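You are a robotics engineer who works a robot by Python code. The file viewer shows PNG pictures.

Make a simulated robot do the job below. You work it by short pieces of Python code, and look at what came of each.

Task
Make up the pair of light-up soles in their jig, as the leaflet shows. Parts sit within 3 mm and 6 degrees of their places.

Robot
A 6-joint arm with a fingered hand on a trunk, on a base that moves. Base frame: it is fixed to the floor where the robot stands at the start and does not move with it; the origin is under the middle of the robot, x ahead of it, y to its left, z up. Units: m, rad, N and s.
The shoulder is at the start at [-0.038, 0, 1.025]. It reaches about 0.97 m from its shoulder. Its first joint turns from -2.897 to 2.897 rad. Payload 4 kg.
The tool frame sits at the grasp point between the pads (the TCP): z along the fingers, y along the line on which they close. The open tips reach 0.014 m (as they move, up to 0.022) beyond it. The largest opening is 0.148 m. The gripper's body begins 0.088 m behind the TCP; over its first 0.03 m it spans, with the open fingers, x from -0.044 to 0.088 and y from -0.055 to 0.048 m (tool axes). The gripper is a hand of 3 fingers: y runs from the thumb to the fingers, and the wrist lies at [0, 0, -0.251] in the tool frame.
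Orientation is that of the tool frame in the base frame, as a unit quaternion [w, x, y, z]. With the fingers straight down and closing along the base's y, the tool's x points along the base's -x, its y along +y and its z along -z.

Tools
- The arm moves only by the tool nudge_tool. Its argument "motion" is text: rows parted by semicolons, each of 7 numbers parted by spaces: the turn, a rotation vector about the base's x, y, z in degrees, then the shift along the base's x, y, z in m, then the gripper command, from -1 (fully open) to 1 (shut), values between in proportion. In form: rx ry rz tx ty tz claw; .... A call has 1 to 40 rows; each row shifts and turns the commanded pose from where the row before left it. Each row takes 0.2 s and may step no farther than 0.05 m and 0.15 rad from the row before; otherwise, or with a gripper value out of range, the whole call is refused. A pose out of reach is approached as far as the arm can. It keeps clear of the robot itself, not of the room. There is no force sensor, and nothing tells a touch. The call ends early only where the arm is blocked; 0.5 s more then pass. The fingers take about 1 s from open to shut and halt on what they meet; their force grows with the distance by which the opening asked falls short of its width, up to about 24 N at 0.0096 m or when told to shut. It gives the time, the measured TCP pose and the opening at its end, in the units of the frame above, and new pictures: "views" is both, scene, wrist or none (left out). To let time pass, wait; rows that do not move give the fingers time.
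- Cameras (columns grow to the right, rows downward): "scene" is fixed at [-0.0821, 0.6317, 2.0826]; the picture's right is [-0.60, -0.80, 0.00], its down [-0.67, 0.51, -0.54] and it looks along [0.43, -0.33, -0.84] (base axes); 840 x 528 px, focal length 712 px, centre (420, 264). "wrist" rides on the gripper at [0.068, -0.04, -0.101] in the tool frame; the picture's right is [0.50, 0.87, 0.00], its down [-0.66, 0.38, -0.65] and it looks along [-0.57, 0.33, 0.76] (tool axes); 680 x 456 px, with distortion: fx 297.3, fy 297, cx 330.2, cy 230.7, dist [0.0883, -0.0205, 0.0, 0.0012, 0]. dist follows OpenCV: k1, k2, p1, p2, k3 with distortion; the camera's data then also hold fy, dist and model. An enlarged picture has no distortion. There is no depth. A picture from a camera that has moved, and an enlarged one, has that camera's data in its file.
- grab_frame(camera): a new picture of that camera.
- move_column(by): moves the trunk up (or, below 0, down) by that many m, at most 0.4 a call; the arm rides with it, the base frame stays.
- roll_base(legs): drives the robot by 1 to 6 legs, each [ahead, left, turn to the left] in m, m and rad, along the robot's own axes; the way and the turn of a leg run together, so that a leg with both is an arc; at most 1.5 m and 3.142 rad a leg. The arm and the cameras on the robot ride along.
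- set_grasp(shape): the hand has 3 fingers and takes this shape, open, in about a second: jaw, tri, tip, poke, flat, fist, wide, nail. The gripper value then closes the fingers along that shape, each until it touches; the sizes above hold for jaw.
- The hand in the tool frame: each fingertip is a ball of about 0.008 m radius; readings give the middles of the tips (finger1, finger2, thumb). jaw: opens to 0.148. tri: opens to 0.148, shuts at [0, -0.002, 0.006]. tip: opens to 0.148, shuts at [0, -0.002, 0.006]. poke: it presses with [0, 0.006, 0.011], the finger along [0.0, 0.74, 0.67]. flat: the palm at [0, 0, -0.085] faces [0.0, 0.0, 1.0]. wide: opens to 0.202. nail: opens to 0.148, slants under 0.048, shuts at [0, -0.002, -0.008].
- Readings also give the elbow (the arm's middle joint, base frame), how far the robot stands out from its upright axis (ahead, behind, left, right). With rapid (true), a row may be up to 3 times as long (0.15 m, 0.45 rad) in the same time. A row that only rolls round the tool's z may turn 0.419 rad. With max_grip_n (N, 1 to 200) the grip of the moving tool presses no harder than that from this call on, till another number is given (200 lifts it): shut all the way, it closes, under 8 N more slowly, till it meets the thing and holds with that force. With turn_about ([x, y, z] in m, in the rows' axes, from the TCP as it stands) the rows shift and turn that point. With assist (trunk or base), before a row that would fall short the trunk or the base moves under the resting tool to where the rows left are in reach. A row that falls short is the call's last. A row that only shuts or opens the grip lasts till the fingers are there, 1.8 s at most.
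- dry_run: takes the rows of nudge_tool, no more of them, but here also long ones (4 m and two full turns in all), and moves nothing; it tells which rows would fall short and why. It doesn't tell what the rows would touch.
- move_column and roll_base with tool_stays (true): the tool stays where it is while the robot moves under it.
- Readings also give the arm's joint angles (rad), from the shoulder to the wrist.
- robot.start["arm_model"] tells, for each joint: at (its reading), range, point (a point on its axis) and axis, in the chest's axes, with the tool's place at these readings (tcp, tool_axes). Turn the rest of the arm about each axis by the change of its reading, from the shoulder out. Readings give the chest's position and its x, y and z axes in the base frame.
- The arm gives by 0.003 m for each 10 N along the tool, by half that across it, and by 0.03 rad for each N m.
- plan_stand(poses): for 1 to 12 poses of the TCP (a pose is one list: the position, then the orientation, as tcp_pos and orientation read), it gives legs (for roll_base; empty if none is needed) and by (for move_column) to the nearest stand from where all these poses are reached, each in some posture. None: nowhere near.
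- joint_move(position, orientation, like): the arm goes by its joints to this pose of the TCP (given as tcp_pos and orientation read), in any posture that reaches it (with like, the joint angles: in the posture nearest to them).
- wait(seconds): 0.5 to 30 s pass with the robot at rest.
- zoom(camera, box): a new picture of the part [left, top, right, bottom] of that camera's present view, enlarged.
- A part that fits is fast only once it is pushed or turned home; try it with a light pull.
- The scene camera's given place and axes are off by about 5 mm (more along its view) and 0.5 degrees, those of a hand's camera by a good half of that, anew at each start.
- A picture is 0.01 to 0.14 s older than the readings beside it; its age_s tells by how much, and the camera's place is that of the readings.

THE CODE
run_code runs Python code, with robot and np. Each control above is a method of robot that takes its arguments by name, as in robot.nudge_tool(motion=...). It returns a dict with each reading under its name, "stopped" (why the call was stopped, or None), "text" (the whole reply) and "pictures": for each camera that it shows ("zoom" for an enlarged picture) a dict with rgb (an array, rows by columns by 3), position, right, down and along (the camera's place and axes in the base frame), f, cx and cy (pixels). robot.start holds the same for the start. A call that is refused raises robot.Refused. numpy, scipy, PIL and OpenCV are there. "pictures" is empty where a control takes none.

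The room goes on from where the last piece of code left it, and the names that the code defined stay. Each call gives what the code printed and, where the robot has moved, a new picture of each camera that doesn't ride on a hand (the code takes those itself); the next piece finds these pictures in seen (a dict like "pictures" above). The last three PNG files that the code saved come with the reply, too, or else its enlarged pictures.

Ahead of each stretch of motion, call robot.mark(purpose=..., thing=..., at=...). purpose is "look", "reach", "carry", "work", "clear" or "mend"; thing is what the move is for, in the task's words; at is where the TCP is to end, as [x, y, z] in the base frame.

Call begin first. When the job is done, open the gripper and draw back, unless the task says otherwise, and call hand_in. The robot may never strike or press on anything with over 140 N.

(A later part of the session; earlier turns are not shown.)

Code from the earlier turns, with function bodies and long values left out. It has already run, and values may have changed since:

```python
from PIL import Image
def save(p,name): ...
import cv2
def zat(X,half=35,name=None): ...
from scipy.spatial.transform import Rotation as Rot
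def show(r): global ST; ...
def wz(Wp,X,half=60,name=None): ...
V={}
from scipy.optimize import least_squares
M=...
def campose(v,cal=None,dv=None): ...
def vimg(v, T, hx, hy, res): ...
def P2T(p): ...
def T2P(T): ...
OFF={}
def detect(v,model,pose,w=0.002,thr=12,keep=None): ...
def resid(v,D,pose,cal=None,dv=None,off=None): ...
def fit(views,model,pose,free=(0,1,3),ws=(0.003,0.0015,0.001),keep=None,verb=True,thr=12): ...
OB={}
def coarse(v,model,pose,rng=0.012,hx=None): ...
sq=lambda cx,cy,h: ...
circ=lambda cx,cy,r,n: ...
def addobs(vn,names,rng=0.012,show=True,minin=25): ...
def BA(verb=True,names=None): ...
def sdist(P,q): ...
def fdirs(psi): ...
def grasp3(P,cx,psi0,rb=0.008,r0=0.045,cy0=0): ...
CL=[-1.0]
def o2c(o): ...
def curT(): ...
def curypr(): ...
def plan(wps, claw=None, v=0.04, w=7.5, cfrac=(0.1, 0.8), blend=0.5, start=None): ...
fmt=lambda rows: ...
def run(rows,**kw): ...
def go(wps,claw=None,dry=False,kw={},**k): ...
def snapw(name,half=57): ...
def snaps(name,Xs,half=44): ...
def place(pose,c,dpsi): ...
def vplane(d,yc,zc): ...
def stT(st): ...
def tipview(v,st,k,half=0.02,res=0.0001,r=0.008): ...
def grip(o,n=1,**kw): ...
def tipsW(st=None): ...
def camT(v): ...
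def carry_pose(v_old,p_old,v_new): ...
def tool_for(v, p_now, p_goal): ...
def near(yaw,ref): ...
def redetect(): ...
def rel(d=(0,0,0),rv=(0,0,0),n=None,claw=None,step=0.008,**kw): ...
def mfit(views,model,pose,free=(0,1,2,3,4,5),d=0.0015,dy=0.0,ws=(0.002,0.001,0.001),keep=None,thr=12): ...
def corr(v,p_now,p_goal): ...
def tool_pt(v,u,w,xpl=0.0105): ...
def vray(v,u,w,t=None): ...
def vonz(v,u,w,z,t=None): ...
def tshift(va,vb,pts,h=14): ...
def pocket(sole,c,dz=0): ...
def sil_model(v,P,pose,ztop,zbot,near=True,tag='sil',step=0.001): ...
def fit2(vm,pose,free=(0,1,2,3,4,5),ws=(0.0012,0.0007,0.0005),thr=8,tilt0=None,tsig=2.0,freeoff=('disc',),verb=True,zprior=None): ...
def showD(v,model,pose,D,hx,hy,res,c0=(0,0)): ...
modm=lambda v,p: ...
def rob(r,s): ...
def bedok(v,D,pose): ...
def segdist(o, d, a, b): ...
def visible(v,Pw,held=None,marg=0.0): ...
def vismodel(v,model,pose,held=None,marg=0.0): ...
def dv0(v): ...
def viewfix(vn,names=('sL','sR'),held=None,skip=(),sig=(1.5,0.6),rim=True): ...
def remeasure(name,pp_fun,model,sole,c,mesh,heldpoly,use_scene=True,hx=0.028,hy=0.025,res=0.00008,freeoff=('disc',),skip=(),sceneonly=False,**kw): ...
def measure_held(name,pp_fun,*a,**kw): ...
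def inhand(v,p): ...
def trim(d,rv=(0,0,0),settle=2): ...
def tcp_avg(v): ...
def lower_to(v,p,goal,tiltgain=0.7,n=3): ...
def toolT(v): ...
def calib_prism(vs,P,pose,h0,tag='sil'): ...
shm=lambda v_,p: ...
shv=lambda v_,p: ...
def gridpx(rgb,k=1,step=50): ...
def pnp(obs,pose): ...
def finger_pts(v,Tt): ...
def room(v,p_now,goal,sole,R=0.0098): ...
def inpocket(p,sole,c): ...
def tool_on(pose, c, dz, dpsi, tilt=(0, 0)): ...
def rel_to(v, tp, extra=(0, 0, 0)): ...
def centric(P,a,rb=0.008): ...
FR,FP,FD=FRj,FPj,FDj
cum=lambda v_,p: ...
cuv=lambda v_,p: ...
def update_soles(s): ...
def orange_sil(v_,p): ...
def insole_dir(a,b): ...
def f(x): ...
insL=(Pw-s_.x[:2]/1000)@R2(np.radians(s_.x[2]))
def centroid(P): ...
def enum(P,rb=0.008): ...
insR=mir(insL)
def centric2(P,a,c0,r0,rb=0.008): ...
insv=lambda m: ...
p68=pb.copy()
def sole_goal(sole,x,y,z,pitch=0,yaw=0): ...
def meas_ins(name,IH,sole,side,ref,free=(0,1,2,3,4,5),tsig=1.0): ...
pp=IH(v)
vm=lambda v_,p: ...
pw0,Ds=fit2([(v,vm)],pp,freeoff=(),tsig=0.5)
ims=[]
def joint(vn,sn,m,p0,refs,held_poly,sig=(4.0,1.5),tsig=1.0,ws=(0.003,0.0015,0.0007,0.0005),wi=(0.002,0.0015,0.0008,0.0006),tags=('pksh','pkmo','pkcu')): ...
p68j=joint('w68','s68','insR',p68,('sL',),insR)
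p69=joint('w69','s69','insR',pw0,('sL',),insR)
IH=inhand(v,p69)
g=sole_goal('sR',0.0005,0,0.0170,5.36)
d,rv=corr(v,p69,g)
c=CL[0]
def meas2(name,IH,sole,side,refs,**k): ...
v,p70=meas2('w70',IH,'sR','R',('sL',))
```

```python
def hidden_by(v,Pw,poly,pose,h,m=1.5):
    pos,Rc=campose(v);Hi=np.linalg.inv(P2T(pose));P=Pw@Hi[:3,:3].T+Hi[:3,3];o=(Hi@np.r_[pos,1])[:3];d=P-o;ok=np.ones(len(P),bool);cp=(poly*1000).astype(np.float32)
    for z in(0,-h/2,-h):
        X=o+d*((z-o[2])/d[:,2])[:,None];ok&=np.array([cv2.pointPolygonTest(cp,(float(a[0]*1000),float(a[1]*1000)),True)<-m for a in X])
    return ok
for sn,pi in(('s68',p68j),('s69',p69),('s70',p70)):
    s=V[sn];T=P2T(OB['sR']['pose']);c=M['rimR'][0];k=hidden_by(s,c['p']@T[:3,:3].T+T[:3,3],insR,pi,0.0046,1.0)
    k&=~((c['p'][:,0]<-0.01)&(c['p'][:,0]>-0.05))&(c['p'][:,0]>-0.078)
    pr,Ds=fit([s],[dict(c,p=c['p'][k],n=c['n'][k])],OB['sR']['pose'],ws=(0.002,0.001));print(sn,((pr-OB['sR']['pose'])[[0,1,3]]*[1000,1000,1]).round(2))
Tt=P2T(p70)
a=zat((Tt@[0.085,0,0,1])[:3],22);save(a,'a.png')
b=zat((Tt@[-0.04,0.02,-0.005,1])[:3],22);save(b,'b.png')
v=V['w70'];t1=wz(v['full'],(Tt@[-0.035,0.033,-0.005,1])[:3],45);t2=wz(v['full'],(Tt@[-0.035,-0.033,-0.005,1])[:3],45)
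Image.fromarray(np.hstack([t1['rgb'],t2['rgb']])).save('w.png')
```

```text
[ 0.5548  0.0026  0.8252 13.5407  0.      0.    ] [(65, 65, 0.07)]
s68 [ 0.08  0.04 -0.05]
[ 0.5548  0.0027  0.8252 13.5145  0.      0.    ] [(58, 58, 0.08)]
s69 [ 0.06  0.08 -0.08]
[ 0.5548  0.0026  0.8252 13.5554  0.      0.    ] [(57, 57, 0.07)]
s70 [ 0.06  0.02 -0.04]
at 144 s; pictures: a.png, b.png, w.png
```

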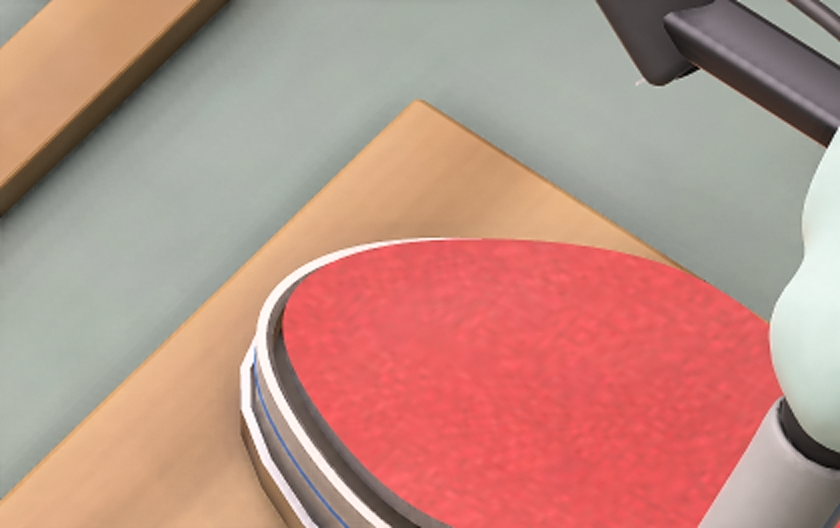

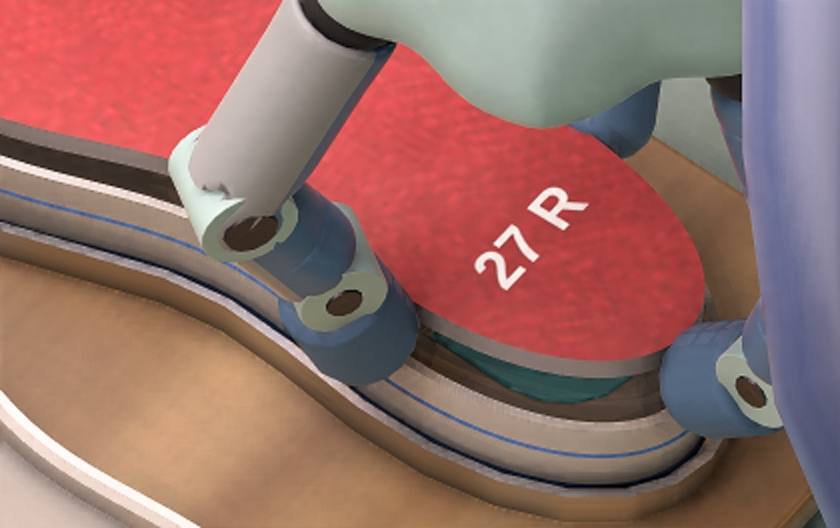

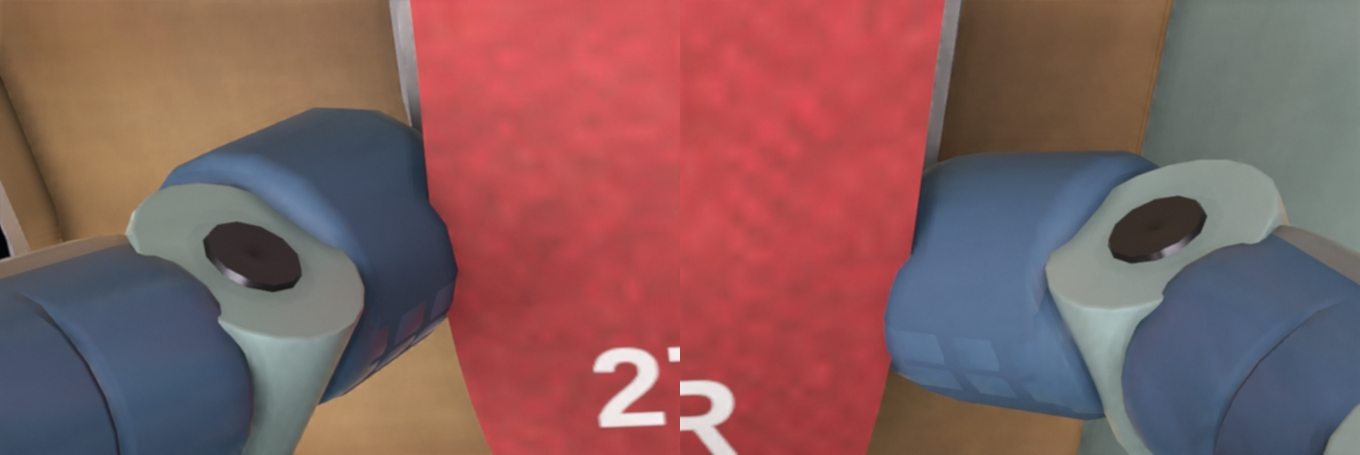

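```python
v=V['w70'];IH=inhand(v,p70)
g=sole_goal('sR',0.0003,0,0.0174,4.72,yaw=-0.15);g[5]=p70[5]
d,rv=corr(v,p70,g);print(d*1000,rv)
r=trim(d,rv,settle=2)
v,p71=meas2('w71',IH,'sR','R',('sL',))
```

```text
[ 0.2676 -0.4505 -0.4291] [-0.0008  0.0036  0.6501]
t 145.0 stop None tcp [0.5023, -0.0085, 0.8507] q [0.017, 0.985, -0.17, -0.033] open 0.0543
 ypr [160.34  -3.39   2.57] tips [[0.0288, 0.0172, 0.0042], [-0.0285, 0.0159, 0.0051], [-0.0001, -0.0345, 0.0061]] j [0.492, 0.056, 0.0, 2.403, 0.122, 0.59, 1.838]
carried
in pocket frame [ 1.74 -0.72 17.01] [-0.31  4.79 -0.04]
dv-d0 [-1.15 -0.87  0.8  -0.96  0.19  0.87] [('sL', 126, 126)] ins w 82 81 s 149 130
in pocket frame [ 0.76 -0.45 17.86] [-0.19  4.69 -0.12]
at 145 s; pictures: scene, b.png, w.png, a.png
```

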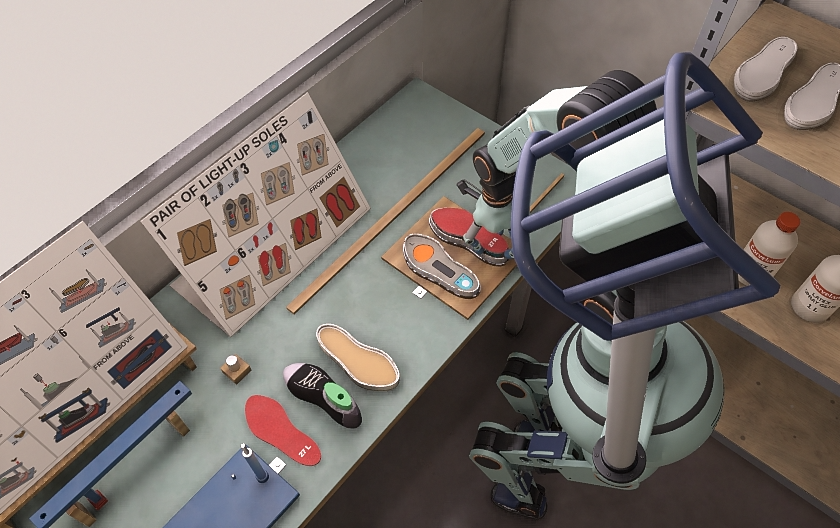

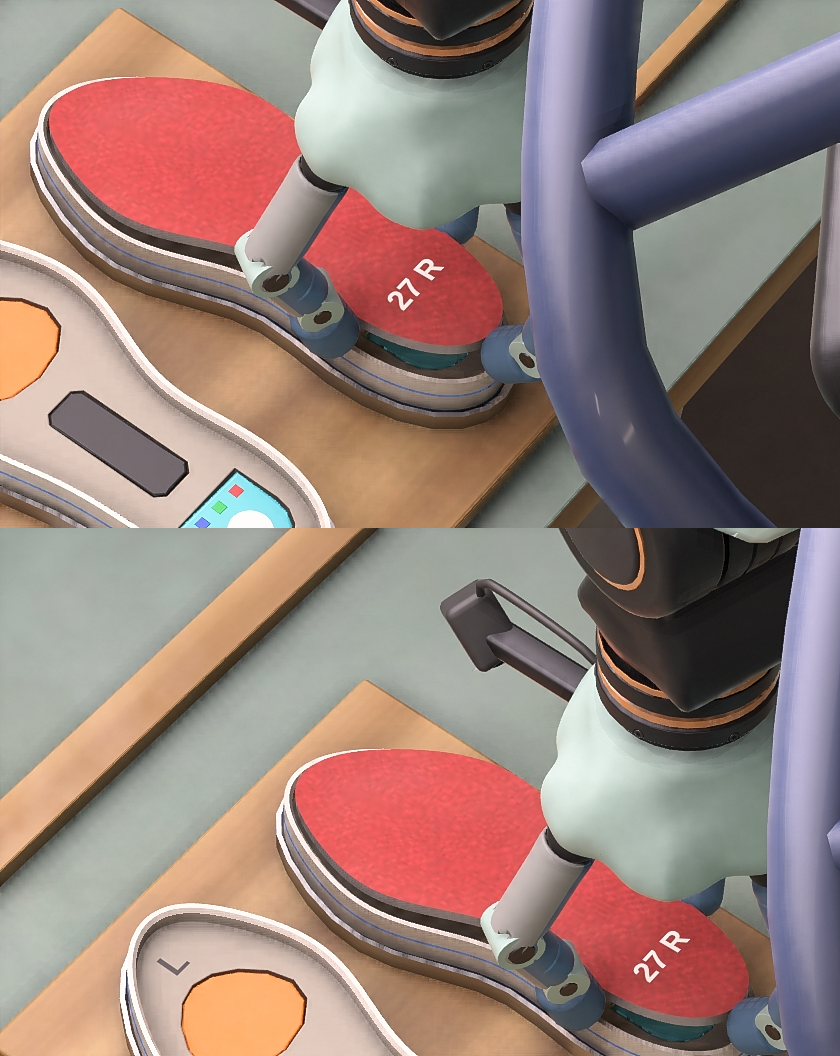

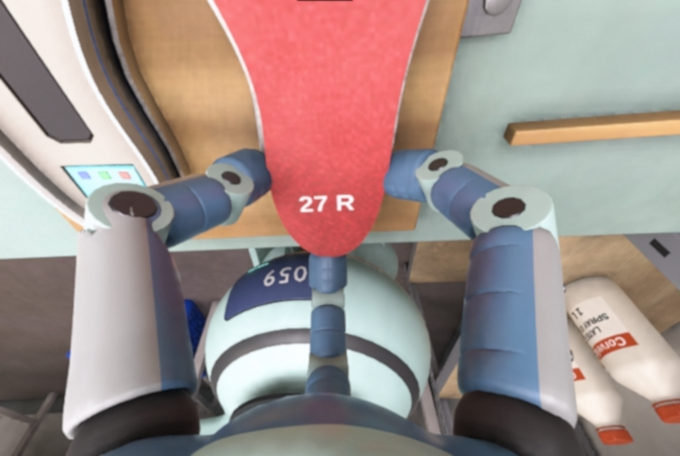

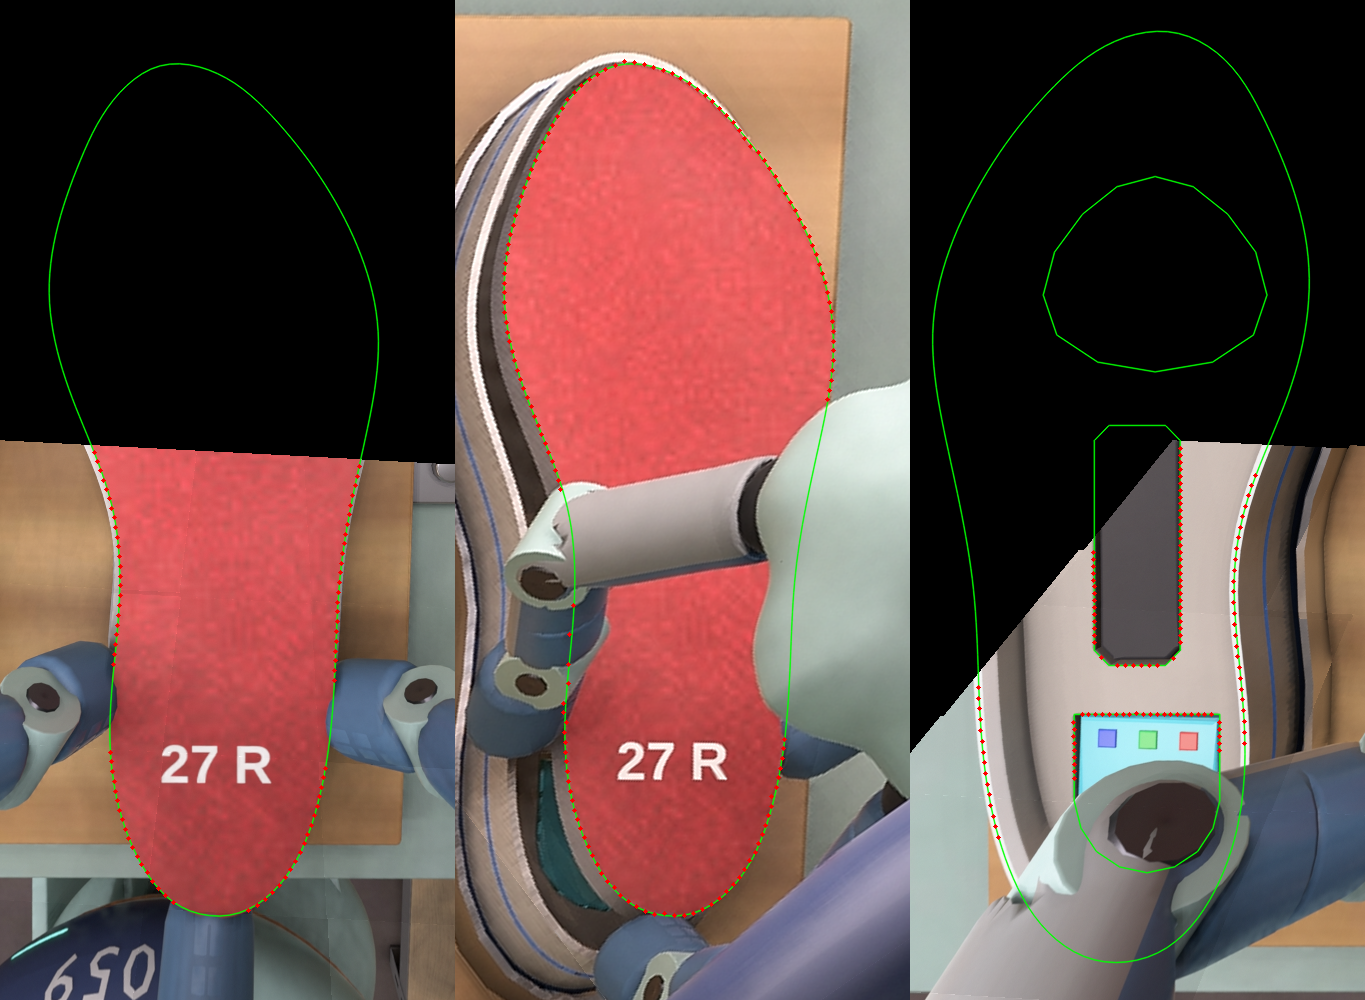

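```python
robot.mark(purpose='clear',thing='right insole',at=[float(x) for x in np.array(ST['tcp_pos'])+[0,0,0.012]])
c=o2c(0.066)
r=run([np.r_[0,0,0,0,0,0.0005,c],np.r_[0,0,0,0,0,0.0015,c],np.r_[0,0,0,0,0,0.004,c],np.r_[0,0,0,0,0,0.006,c],np.r_[np.zeros(6),c]])
flat=lambda v_:pocket('sR',(0,0),0.0046)
v,p72=meas2('w72',flat,'sR','R',('sL',))
```

```text
t 147.0 stop None tcp [0.5021, -0.008, 0.8618] q [0.017, 0.985, -0.17, -0.033] open 0.0658
 ypr [160.34  -3.39   2.57] tips [[0.0348, 0.0208, 0.0056], [-0.0356, 0.0201, 0.0065], [0.0, -0.0409, 0.006]] j [0.497, 0.024, 0.0, 2.396, 0.117, 0.627, 1.84]
carried
in pocket frame [0.  0.  4.6] [-0.  0.  0.]
dv-d0 [-3.11 -0.86  0.35 -0.91 -0.74  1.26] [('sL', 136, 136)] ins w 102 101 s 187 110
in pocket frame [-0.51 -0.58  5.08] [-0.29  0.06 -0.11]
at 147 s; pictures: scene, b.png, w.png, a.png
```

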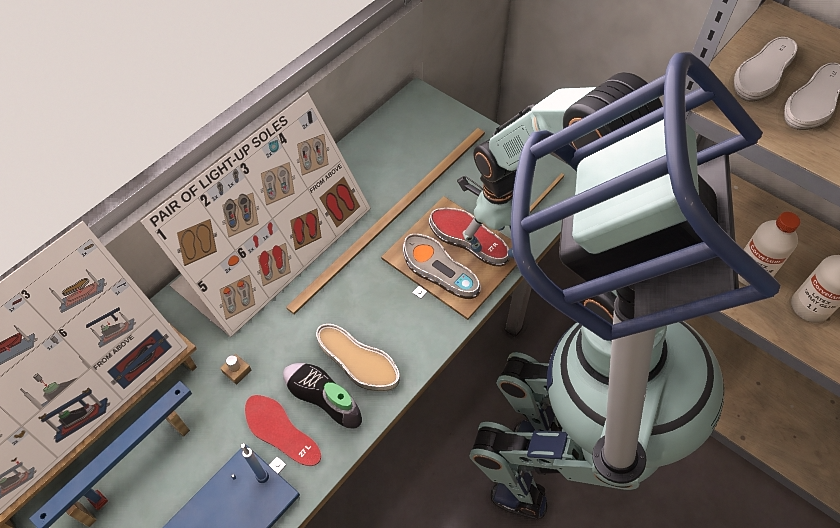

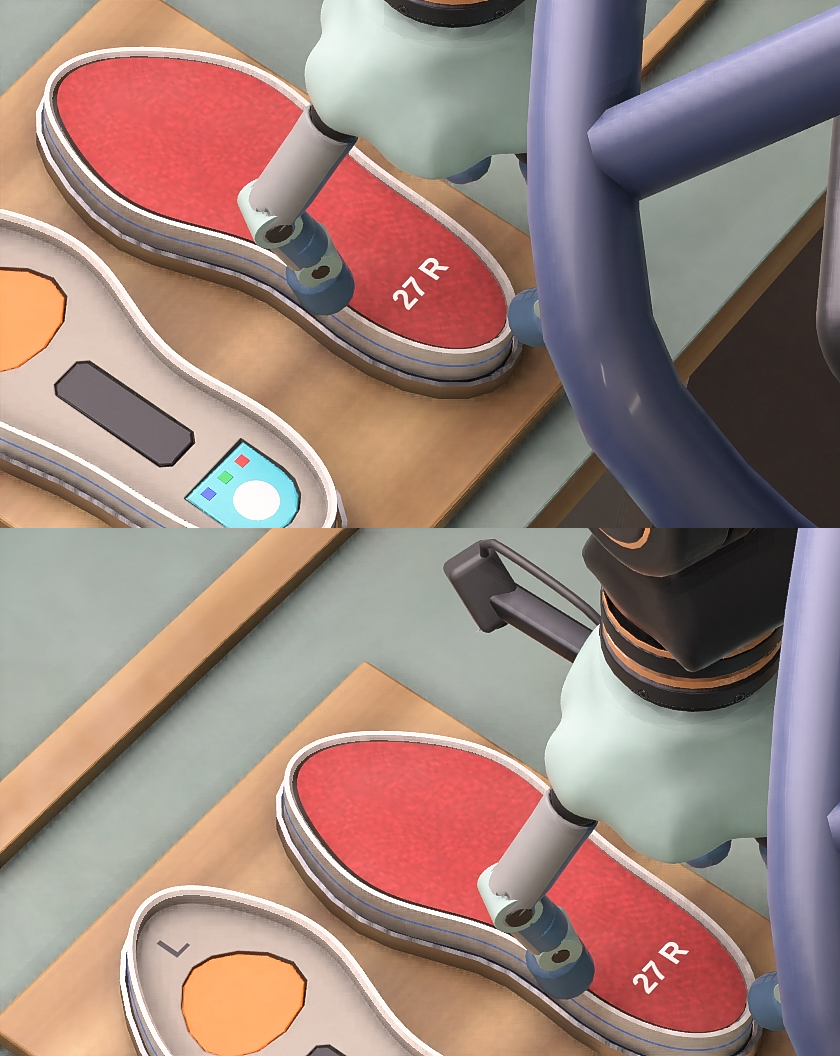

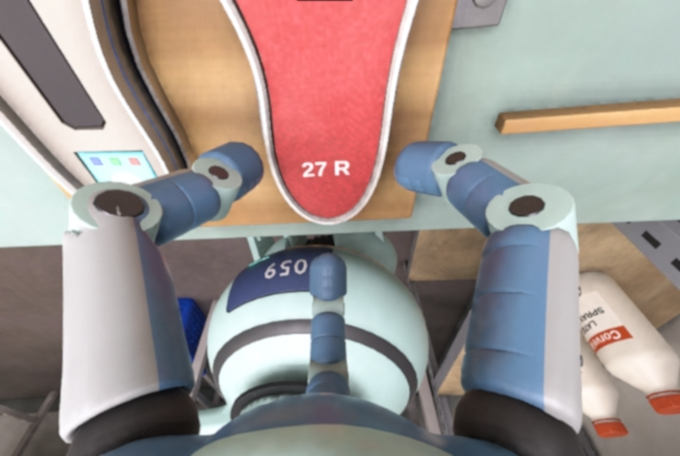

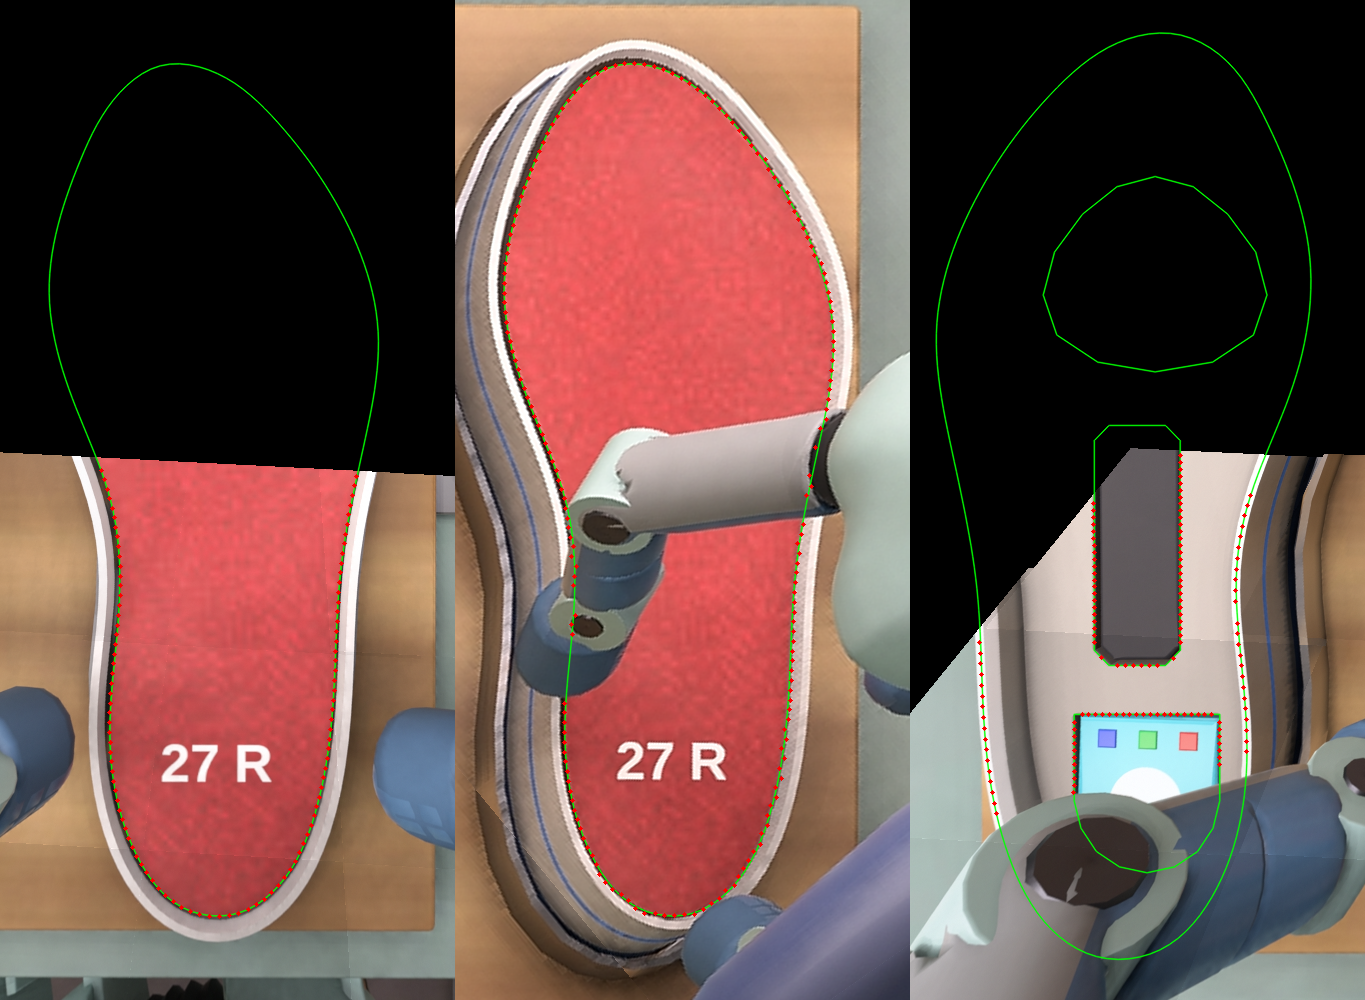

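```python
p=robot.zoom(camera='scene',box=[150,110,390,330])['pictures']['zoom'];save(p,'a.png')
pi=OB['iL']['pose'];print(pi)
s=snaps('s73',[(P2T(pi)@np.r_[x,0,0,1])[:3] for x in (-0.04,0.06)],44)
pL,Ds=fit([s],M['insL'],pi,ws=(0.002,0.001))
save(zat(pL[:3],85),'b.png')
```

```text
[ 0.4302  0.558   0.8035 14.8368  0.      0.    ]
[ 0.4302  0.5579  0.8035 14.8692  0.      0.    ] [(200, 200, 0.08)]
at 147 s; pictures: a.png, b.png
```

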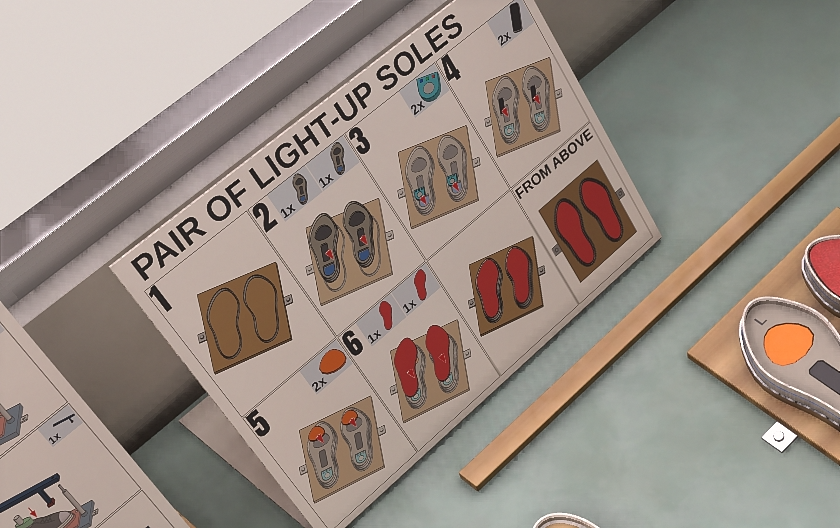

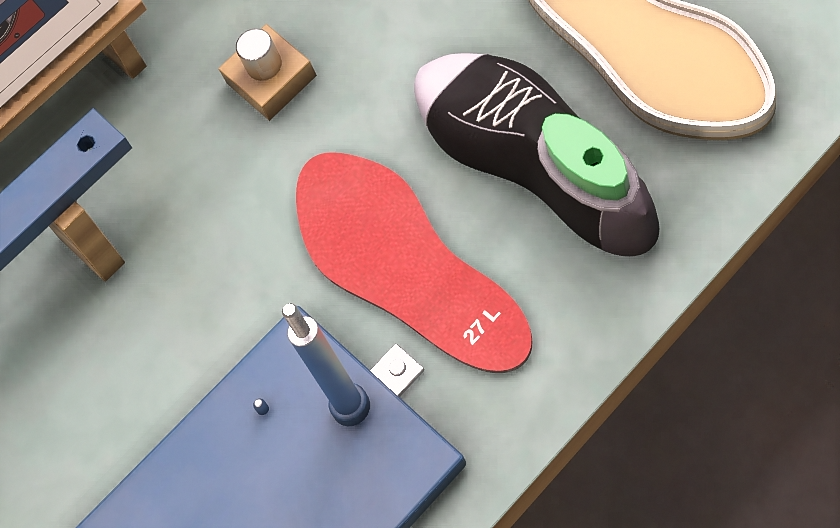

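```python
OB['iL']['pose']=pL
print(FR,FP,FD)
s=snaps('s73',[(P2T(pL)@np.r_[x,y,0,1])[:3] for x in (-0.05,0.08) for y in(-0.05,0.05)],44)
for a in (-160,-155,-150,-145,-140,-135):
    c,r_,ang=centric2(insL,a,(0.063,-0.002),0.049);print(a,c.round(4),round(r_,4),ang)
for a in (-90,-180,0,-210,-60,-120):
    for c0 in [(0.02,0.0)]:
        try:
            c,r_,ang=centric2(insL,a,c0,0.05);print('side',a,c.round(4),round(r_,4),ang)
        except Exception as e: print(e)
hx,hy,res=0.17,0.13,0.0003
T=P2T(pL)@P2T([0.04,0,0]);im=vimg(s,T,hx,hy,res)
px=lambda X:(int((hy-X[1])/res),int((hx-(X[0]-0.04))/res))
a=-150;c,r_,ang=centric2(insL,a,(0.063,-0.002),0.049)
ro=r_+0.007
for d in fdirs(a):
    cv2.circle(im,px(c+d*r_),int(0.008/res),(0,255,0),1);cv2.circle(im,px(c+d*ro),int(0.0095/res),(255,255,0),1)
    cv2.circle(im,px(c+d*np.interp(ro,FR,FD[:,0])),int(0.012/res),(0,0,255),1);cv2.circle(im,px(c+d*np.interp(ro,FR,FP[:,0])),int(0.0135/res),(255,0,255),1)
print([(np.interp(ro,FR,F[:,0]),np.interp(ro,FR,F[:,1])) for F in(FD,FP)])
Image.fromarray(im).save('a.png')
```

```text
[0.021  0.0312 0.0444 0.0584 0.082 ] [[ 0.0515 -0.0429]
 [ 0.0592 -0.0426]
 [ 0.0631 -0.0446]
 [ 0.0693 -0.0484]
 [ 0.0674 -0.0464]] [[ 0.0326 -0.0186]
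 [ 0.0414 -0.0158]
 [ 0.0495 -0.0155]
 [ 0.0618 -0.0178]
 [ 0.0788 -0.0163]]
-160 [ 0.0653 -0.0052] 0.0493 [2, 21, -25]
-155 [ 0.0646 -0.0035] 0.0493 [11, 18, -24]
-150 [ 0.0629 -0.0018] 0.0493 [18, 14, -25]
-145 [ 0.0604 -0.0002] 0.0493 [26, 10, -26]
-140 [0.0571 0.0012] 0.0492 [29, 5, -28]
-135 [0.0528 0.0026] 0.0492 [31, 0, -33]
side -90 [-0.052  -0.0011] 0.0375 [34, -26, -5]
side -180 [ 0.055  -0.0097] 0.0499 [-30, 42, -11]
side 0 [0.0328 0.0074] 0.0502 [-55, 32, -19]
side -210 [-0.052  -0.0011] 0.0375 [-26, -5, 34]
side -60 [ 0.055  -0.0097] 0.0499 [-11, -30, 42]
side -120 [0.0328 0.0074] 0.0502 [32, -19, -55]
[(np.float64(0.05997805642195839), np.float64(-0.017459311363455632)), (np.float64(0.0683816219362717), np.float64(-0.04783712312223104))]
at 147 s; pictures: a.png
```

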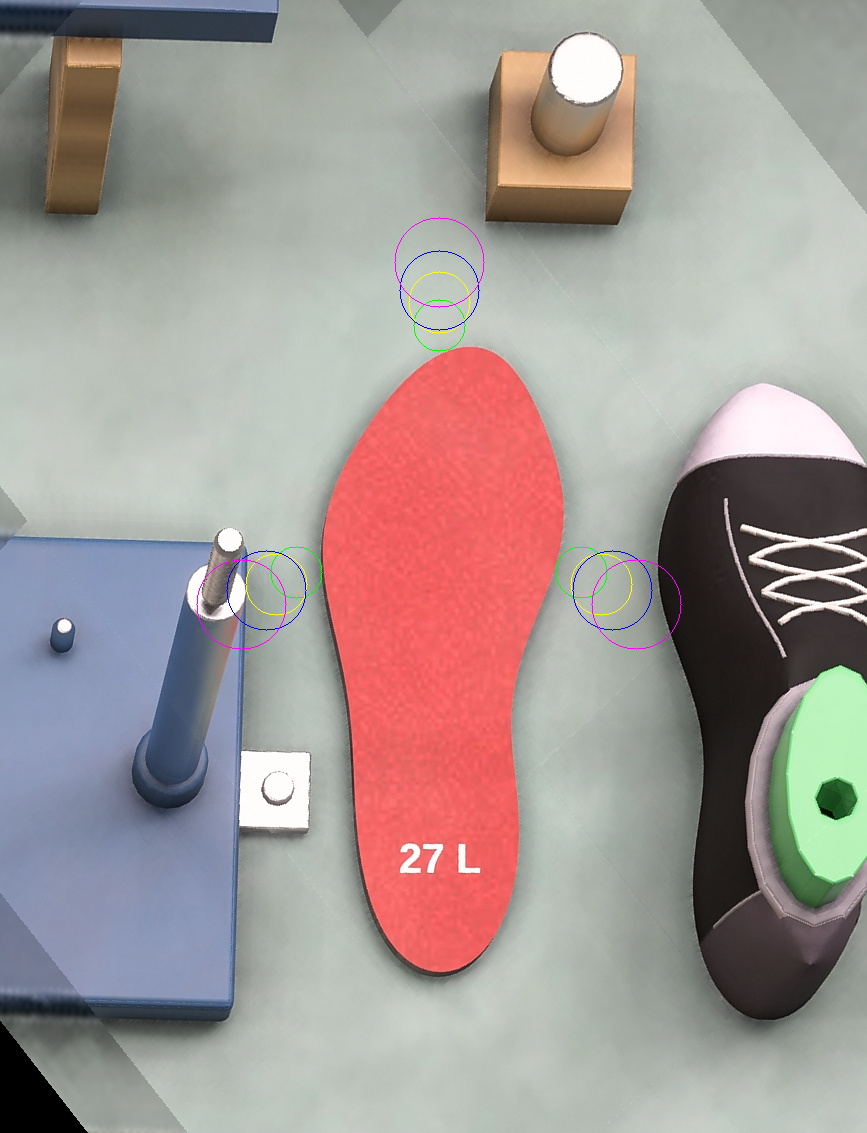

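```python
X=pocket('sR',(0.03,0.0),0.005)
zc=X[2]+0.016
robot.mark(purpose='work',thing='right insole',at=[float(X[0]),float(X[1]),float(zc-0.001)])
v=V['w72'];st=rel_to(v,None);print(st,ST['tcp_pos'])
rows,end=plan([(X[0],X[1],0.862,-185),(X[0],X[1],zc+0.004,-185)],claw=o2c(0.02),v=0.025,cfrac=(0,0.4),start=st,blend=0.4)
c=o2c(0.02)
rows+=[np.r_[0,0,0,0,0,-0.003,c],np.r_[0,0,0,0,0,-0.0025,c],np.r_[np.zeros(6),c]]
print(len(rows))
r=run(rows)
v=snapw('w74');v['dv']=dv0(v);save(v['full'],'w.png')
s=snaps('s74',[(P2T(X)@np.r_[x,0,0,1])[:3] for x in (-0.06,0.03)],44);save(s['tiles'][1],'b.png')
```

```text
[   0.5018   -0.0092    0.8624 -199.6426   -3.2232    2.7009] [0.5021, -0.008, 0.8618]
9
t 148.9 stop None tcp [0.5853, 0.0112, 0.8461] q [0.0, 0.999, -0.045, 0.001] open 0.0188
 ypr [174.84   0.11  -0.01] tips [[0.0144, 0.0085, 0.0059], [-0.016, 0.0088, 0.006], [-0.0005, -0.0186, 0.0053]] j [0.463, 0.185, 0.0, 2.199, 0.15, 0.593, 1.597]
at 149 s; pictures: scene, w.png, b.png
```

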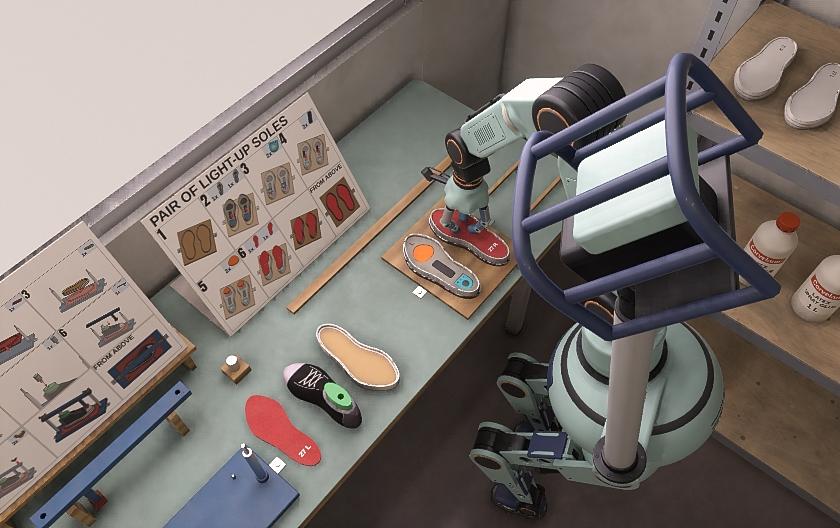

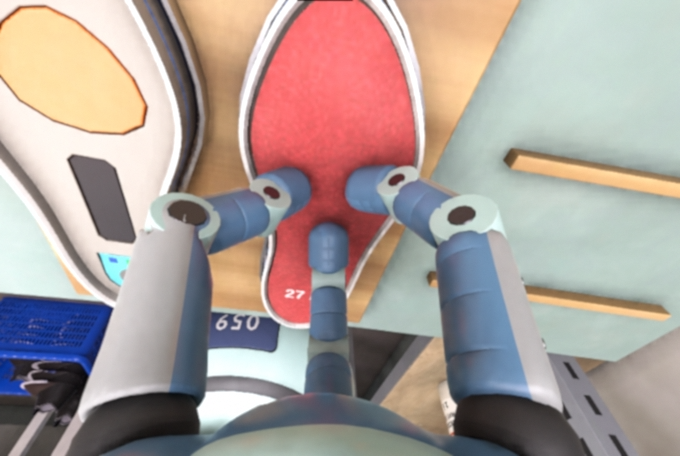

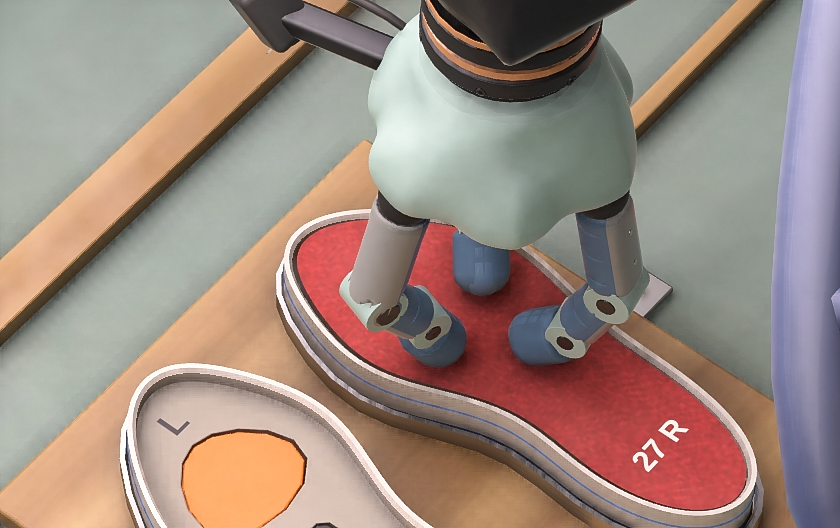

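```python
p74=joint('w74','s74','insR',pocket('sR',(0,0),0.005),('sL',),insR);inpocket(p74,'sR',(0,0))
v=V['w74'];Tt=toolT(v);print('TCP above bed',(Tt[2,3]-0.8252)*1000,rel_to(v,None))
a=-150;cL,rL,ang=centric2(insL,a,(0.063,-0.002),0.049)
tp=tool_on(pL,cL,0.045,a);print(tp)
s0_=np.array(ST['tcp_pos'])
wps=[(s0_[0],s0_[1],0.935,-185),(tp[0]+0.01,tp[1]-0.01,0.935,tp[3]),(tp[0],tp[1],tp[2],tp[3])]
go(wps,claw=o2c(0.096),dry=True,cfrac=(0.25,0.7))
```

```text
dv-d0 [-3.91  0.68  0.93 -0.81 -0.06  1.4 ] [('sL', 150, 150)] ins w 128 125 s 175 129
in pocket frame [-0.54 -0.44  5.15] [-0.32  0.05  0.07]
TCP above bed 22.39981802373814 [   0.5841    0.0102    0.8476 -185.0818    0.1101    0.182 ]
[   0.4915    0.5724    0.8485 -135.1308    0.        0.    ]
20 every row is in reach
at 149 s; pictures: scene, a.png
```

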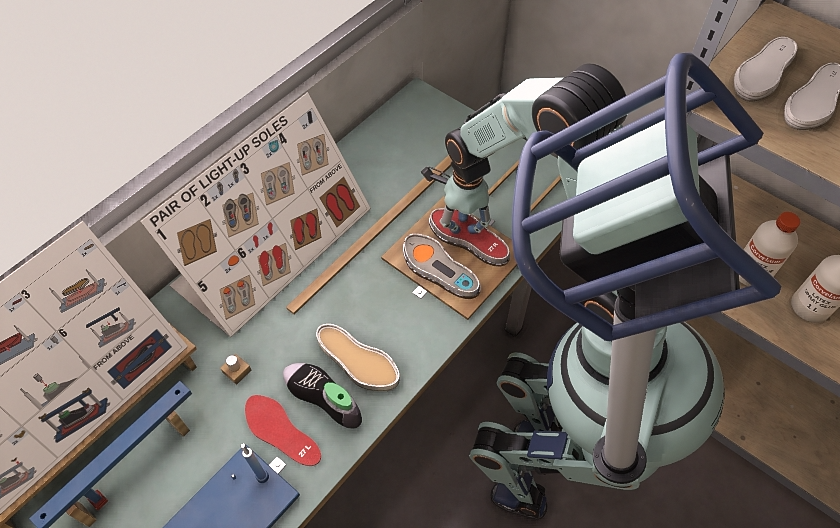

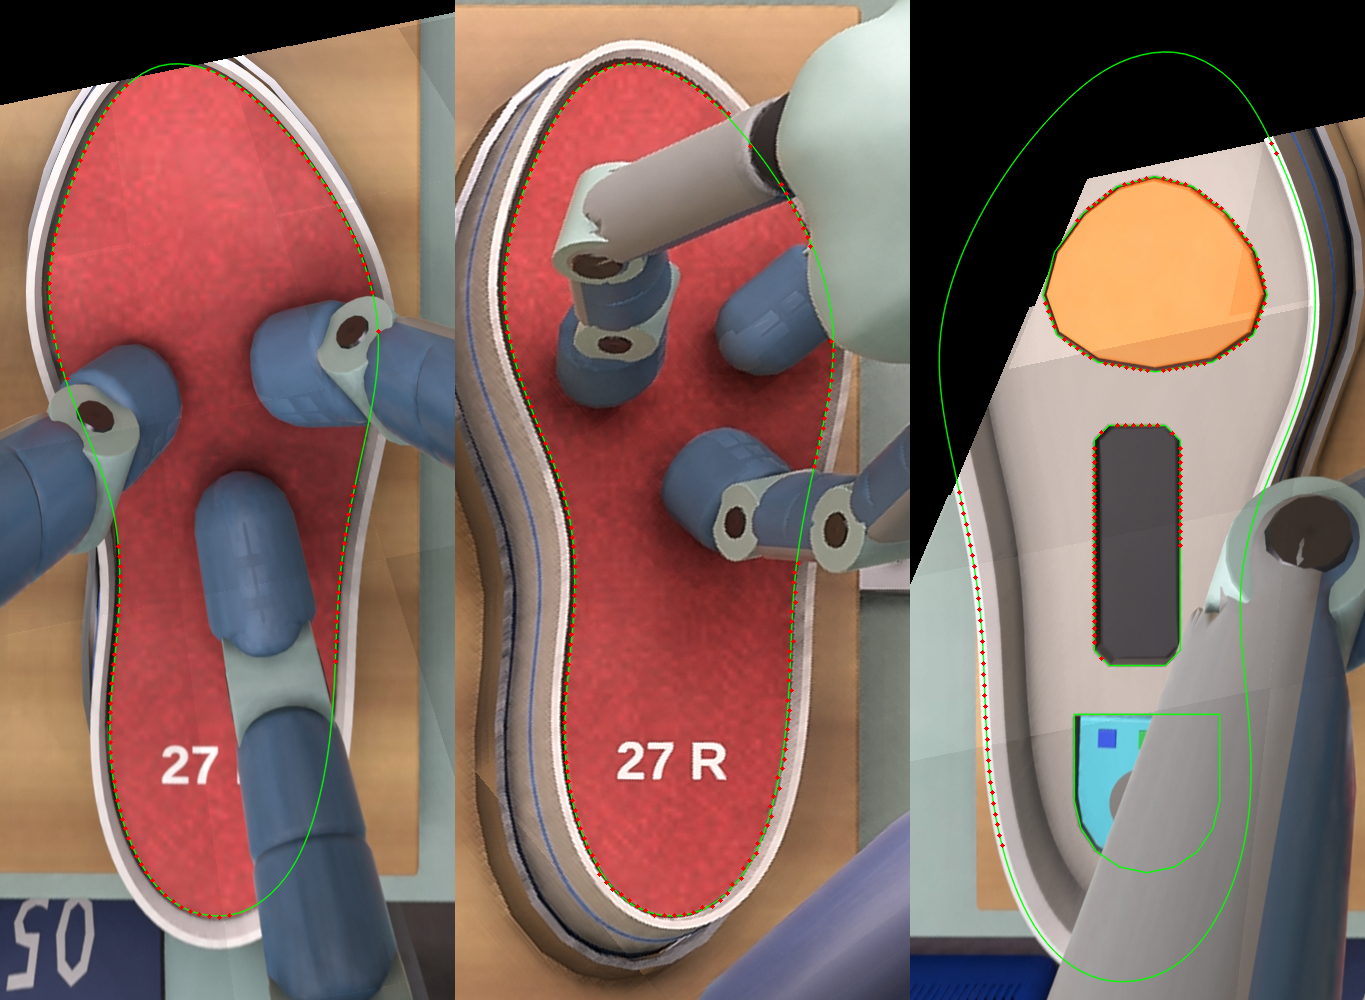

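```python
OB['iR']['pose']=p74
tg=tool_on(pL,cL,0.011,a)
robot.mark(purpose='reach',thing='left insole',at=[float(x) for x in tg[:3]])
tp=tool_on(pL,cL,0.038,a)
st=np.r_[0.5841,0.0102,0.8450,-185.08,0.11,0.1]
wps=[(st[0],st[1],0.93,-185),(tp[0]+0.003,tp[1]-0.004,0.93,tp[3]),(tp[0],tp[1],tp[2],tp[3])]
r=go(wps,claw=o2c(0.096),cfrac=(0.25,0.7),start=st)
v=snapw('w75');v['dv']=dv0(v);save(v['full'],'w.png')
s=snaps('s75',[(P2T(pL)@np.r_[x,0,0,1])[:3] for x in (-0.04,0.06)],44);save(s['tiles'][1],'b.png')
pw,Ds=fit2([(v,insv('insL'))],pL,free=(0,1,2,3),freeoff=(),ws=(0.003,0.0015,0.0007));print((pw-pL)[:4]*[1000,1000,1000,1])
print('tool in insole frame',T2P(np.linalg.inv(P2T(pw))@P2T(rel_to(v,None))))
Image.fromarray(showD(v,M['insL'],pw,Ds[0][1],0.13,0.08,0.00025,c0=(0.02,0))).save('a.png')
```

```text
t 153.5 stop None tcp [0.4905, 0.5729, 0.8413] q [0.002, 0.926, 0.379, -0.002] open 0.0961
 ypr [-135.48   -0.3     0.13] tips [[0.0491, 0.0278, 0.0062], [-0.0477, 0.0275, 0.0058], [-0.0001, -0.0561, 0.0056]] j [-0.611, 0.826, 0.0, 1.023, -0.119, 1.147, 1.962]
 err mm [-1.   0.5 -0.2] deg [-0.35 -0.3   0.13]
[ 0.4294  0.5604  0.803  14.6893  0.      0.    ] [] [(139, 138)]
[-0.8258  2.5161 -0.4885 -0.1799]
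tool in insole frame [   0.0629   -0.0044    0.0379 -150.1804   -0.2698    0.1085]
at 154 s; pictures: scene, w.png, b.png, a.png
```

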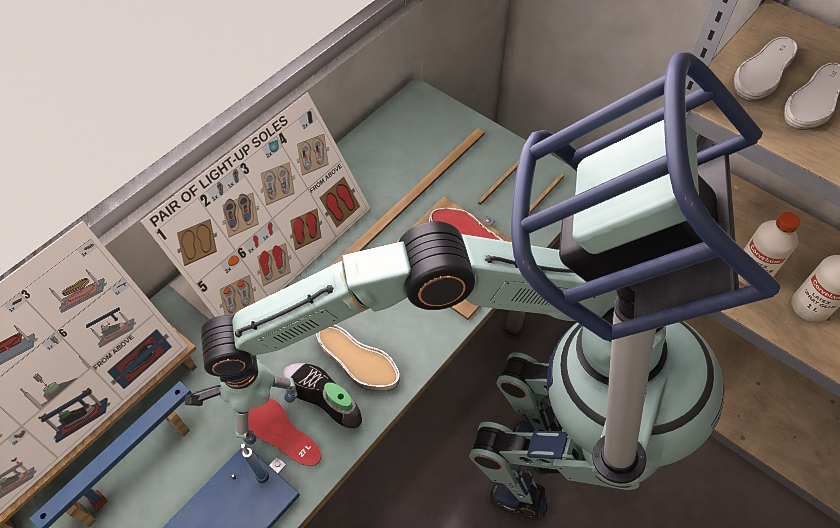

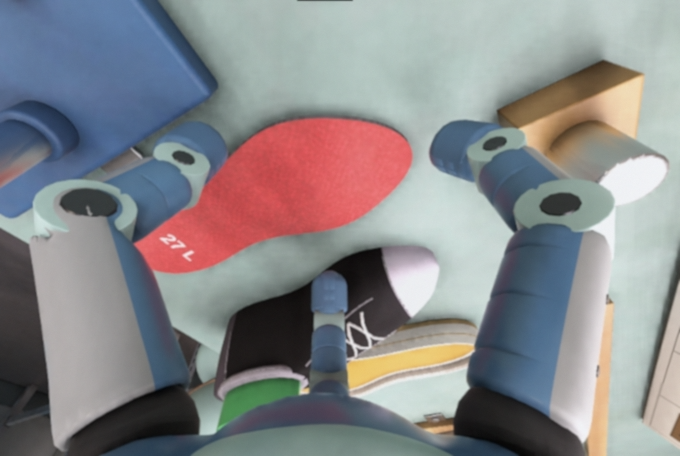

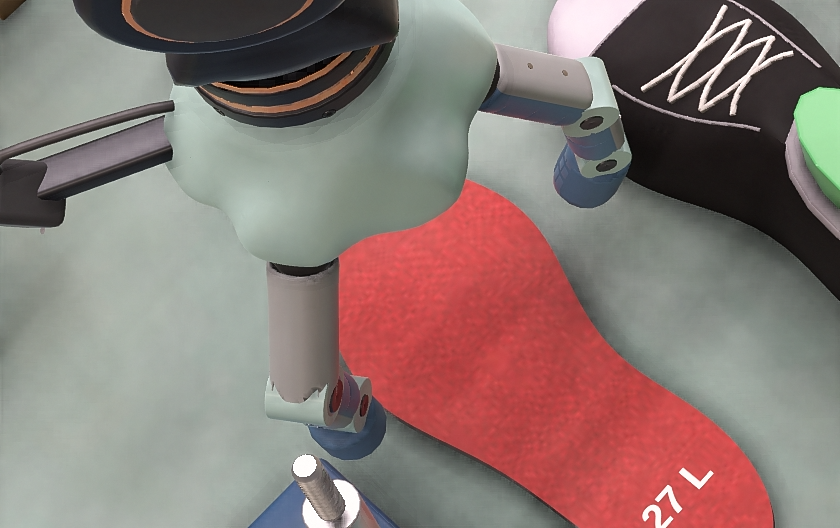

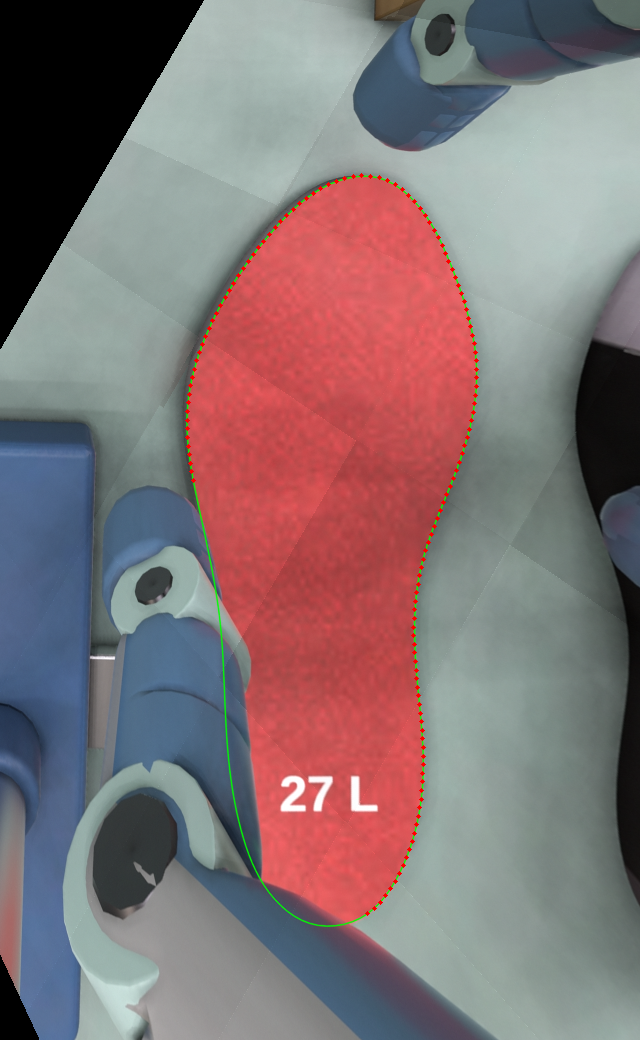

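```python
p6,Ds=fit2([(v,insv('insL'))],pw,freeoff=(),tsig=1.0,ws=(0.0007,0.0005))
print('tool in insole frame',T2P(np.linalg.inv(P2T(p6))@P2T(rel_to(v,None))))
p75=(p6+pw)/2
tg=tool_on(p75,cL,0.0102,a);st=rel_to(v,None);tg[3]=near(tg[3],st[3]);print(st,tg)
d=tg[:3]-st[:3];rv=(Rot.from_euler('ZYX',tg[3:],degrees=True)*Rot.from_euler('ZYX',st[3:],degrees=True).inv()).as_rotvec(degrees=True);print(d*1000,rv)
c=o2c(0.090)
rows=[np.r_[rv*a_,d[:2]*a_,d[2]*z,c] for a_,z in zip((0.7,0.3,0,0,0),(0.2,0.3,0.25,0.17,0.08))]+[np.r_[np.zeros(6),c]]
r=run(rows)
v=snapw('w76');v['dv']=dv0(v);save(v['full'],'w.png')
s=snaps('s76',[(P2T(pL)@np.r_[x,0,0,1])[:3] for x in (-0.04,0.06)],44);save(s['tiles'][1],'b.png')
p76,Ds=fit2([(v,insv('insL'))],p75,freeoff=(),tsig=1.0,ws=(0.003,0.0015,0.0007))
print('tool in insole frame',T2P(np.linalg.inv(P2T(p76))@P2T(rel_to(v,None))))
Image.fromarray(showD(v,M['insL'],p76,Ds[0][1],0.13,0.08,0.00025,c0=(0.02,0))).save('a.png')
```

```text
[ 0.4294  0.5605  0.8031 14.7161 -0.0406  0.0988] [] [(139, 138)]
tool in insole frame [   0.0629   -0.0044    0.0378 -150.2076   -0.3541    0.1741]
[   0.4914    0.5721    0.8409 -135.4911   -0.2698    0.1085] [   0.4907    0.5747    0.8133 -135.2973    0.0423   -0.0327]
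[ -0.6352   2.6119 -27.6219] [ 0.3197 -0.1231  0.1935]
t 155.2 stop None tcp [0.4895, 0.5756, 0.8148] q [-0.001, 0.923, 0.384, 0.001] open 0.0891
 ypr [-134.82    0.15   -0.06] tips [[0.0448, 0.0256, 0.0066], [-0.0459, 0.0263, 0.006], [0.0008, -0.0531, 0.0063]] j [-0.611, 0.86, 0.0, 1.03, -0.119, 1.096, 1.957]
[ 0.43    0.5605  0.8025 14.8267 -0.0043 -0.0312] [] [(120, 120)]
tool in insole frame [   0.0628   -0.0008    0.0122 -149.703     0.1474   -0.1512]
at 155 s; pictures: scene, w.png, b.png, a.png
```

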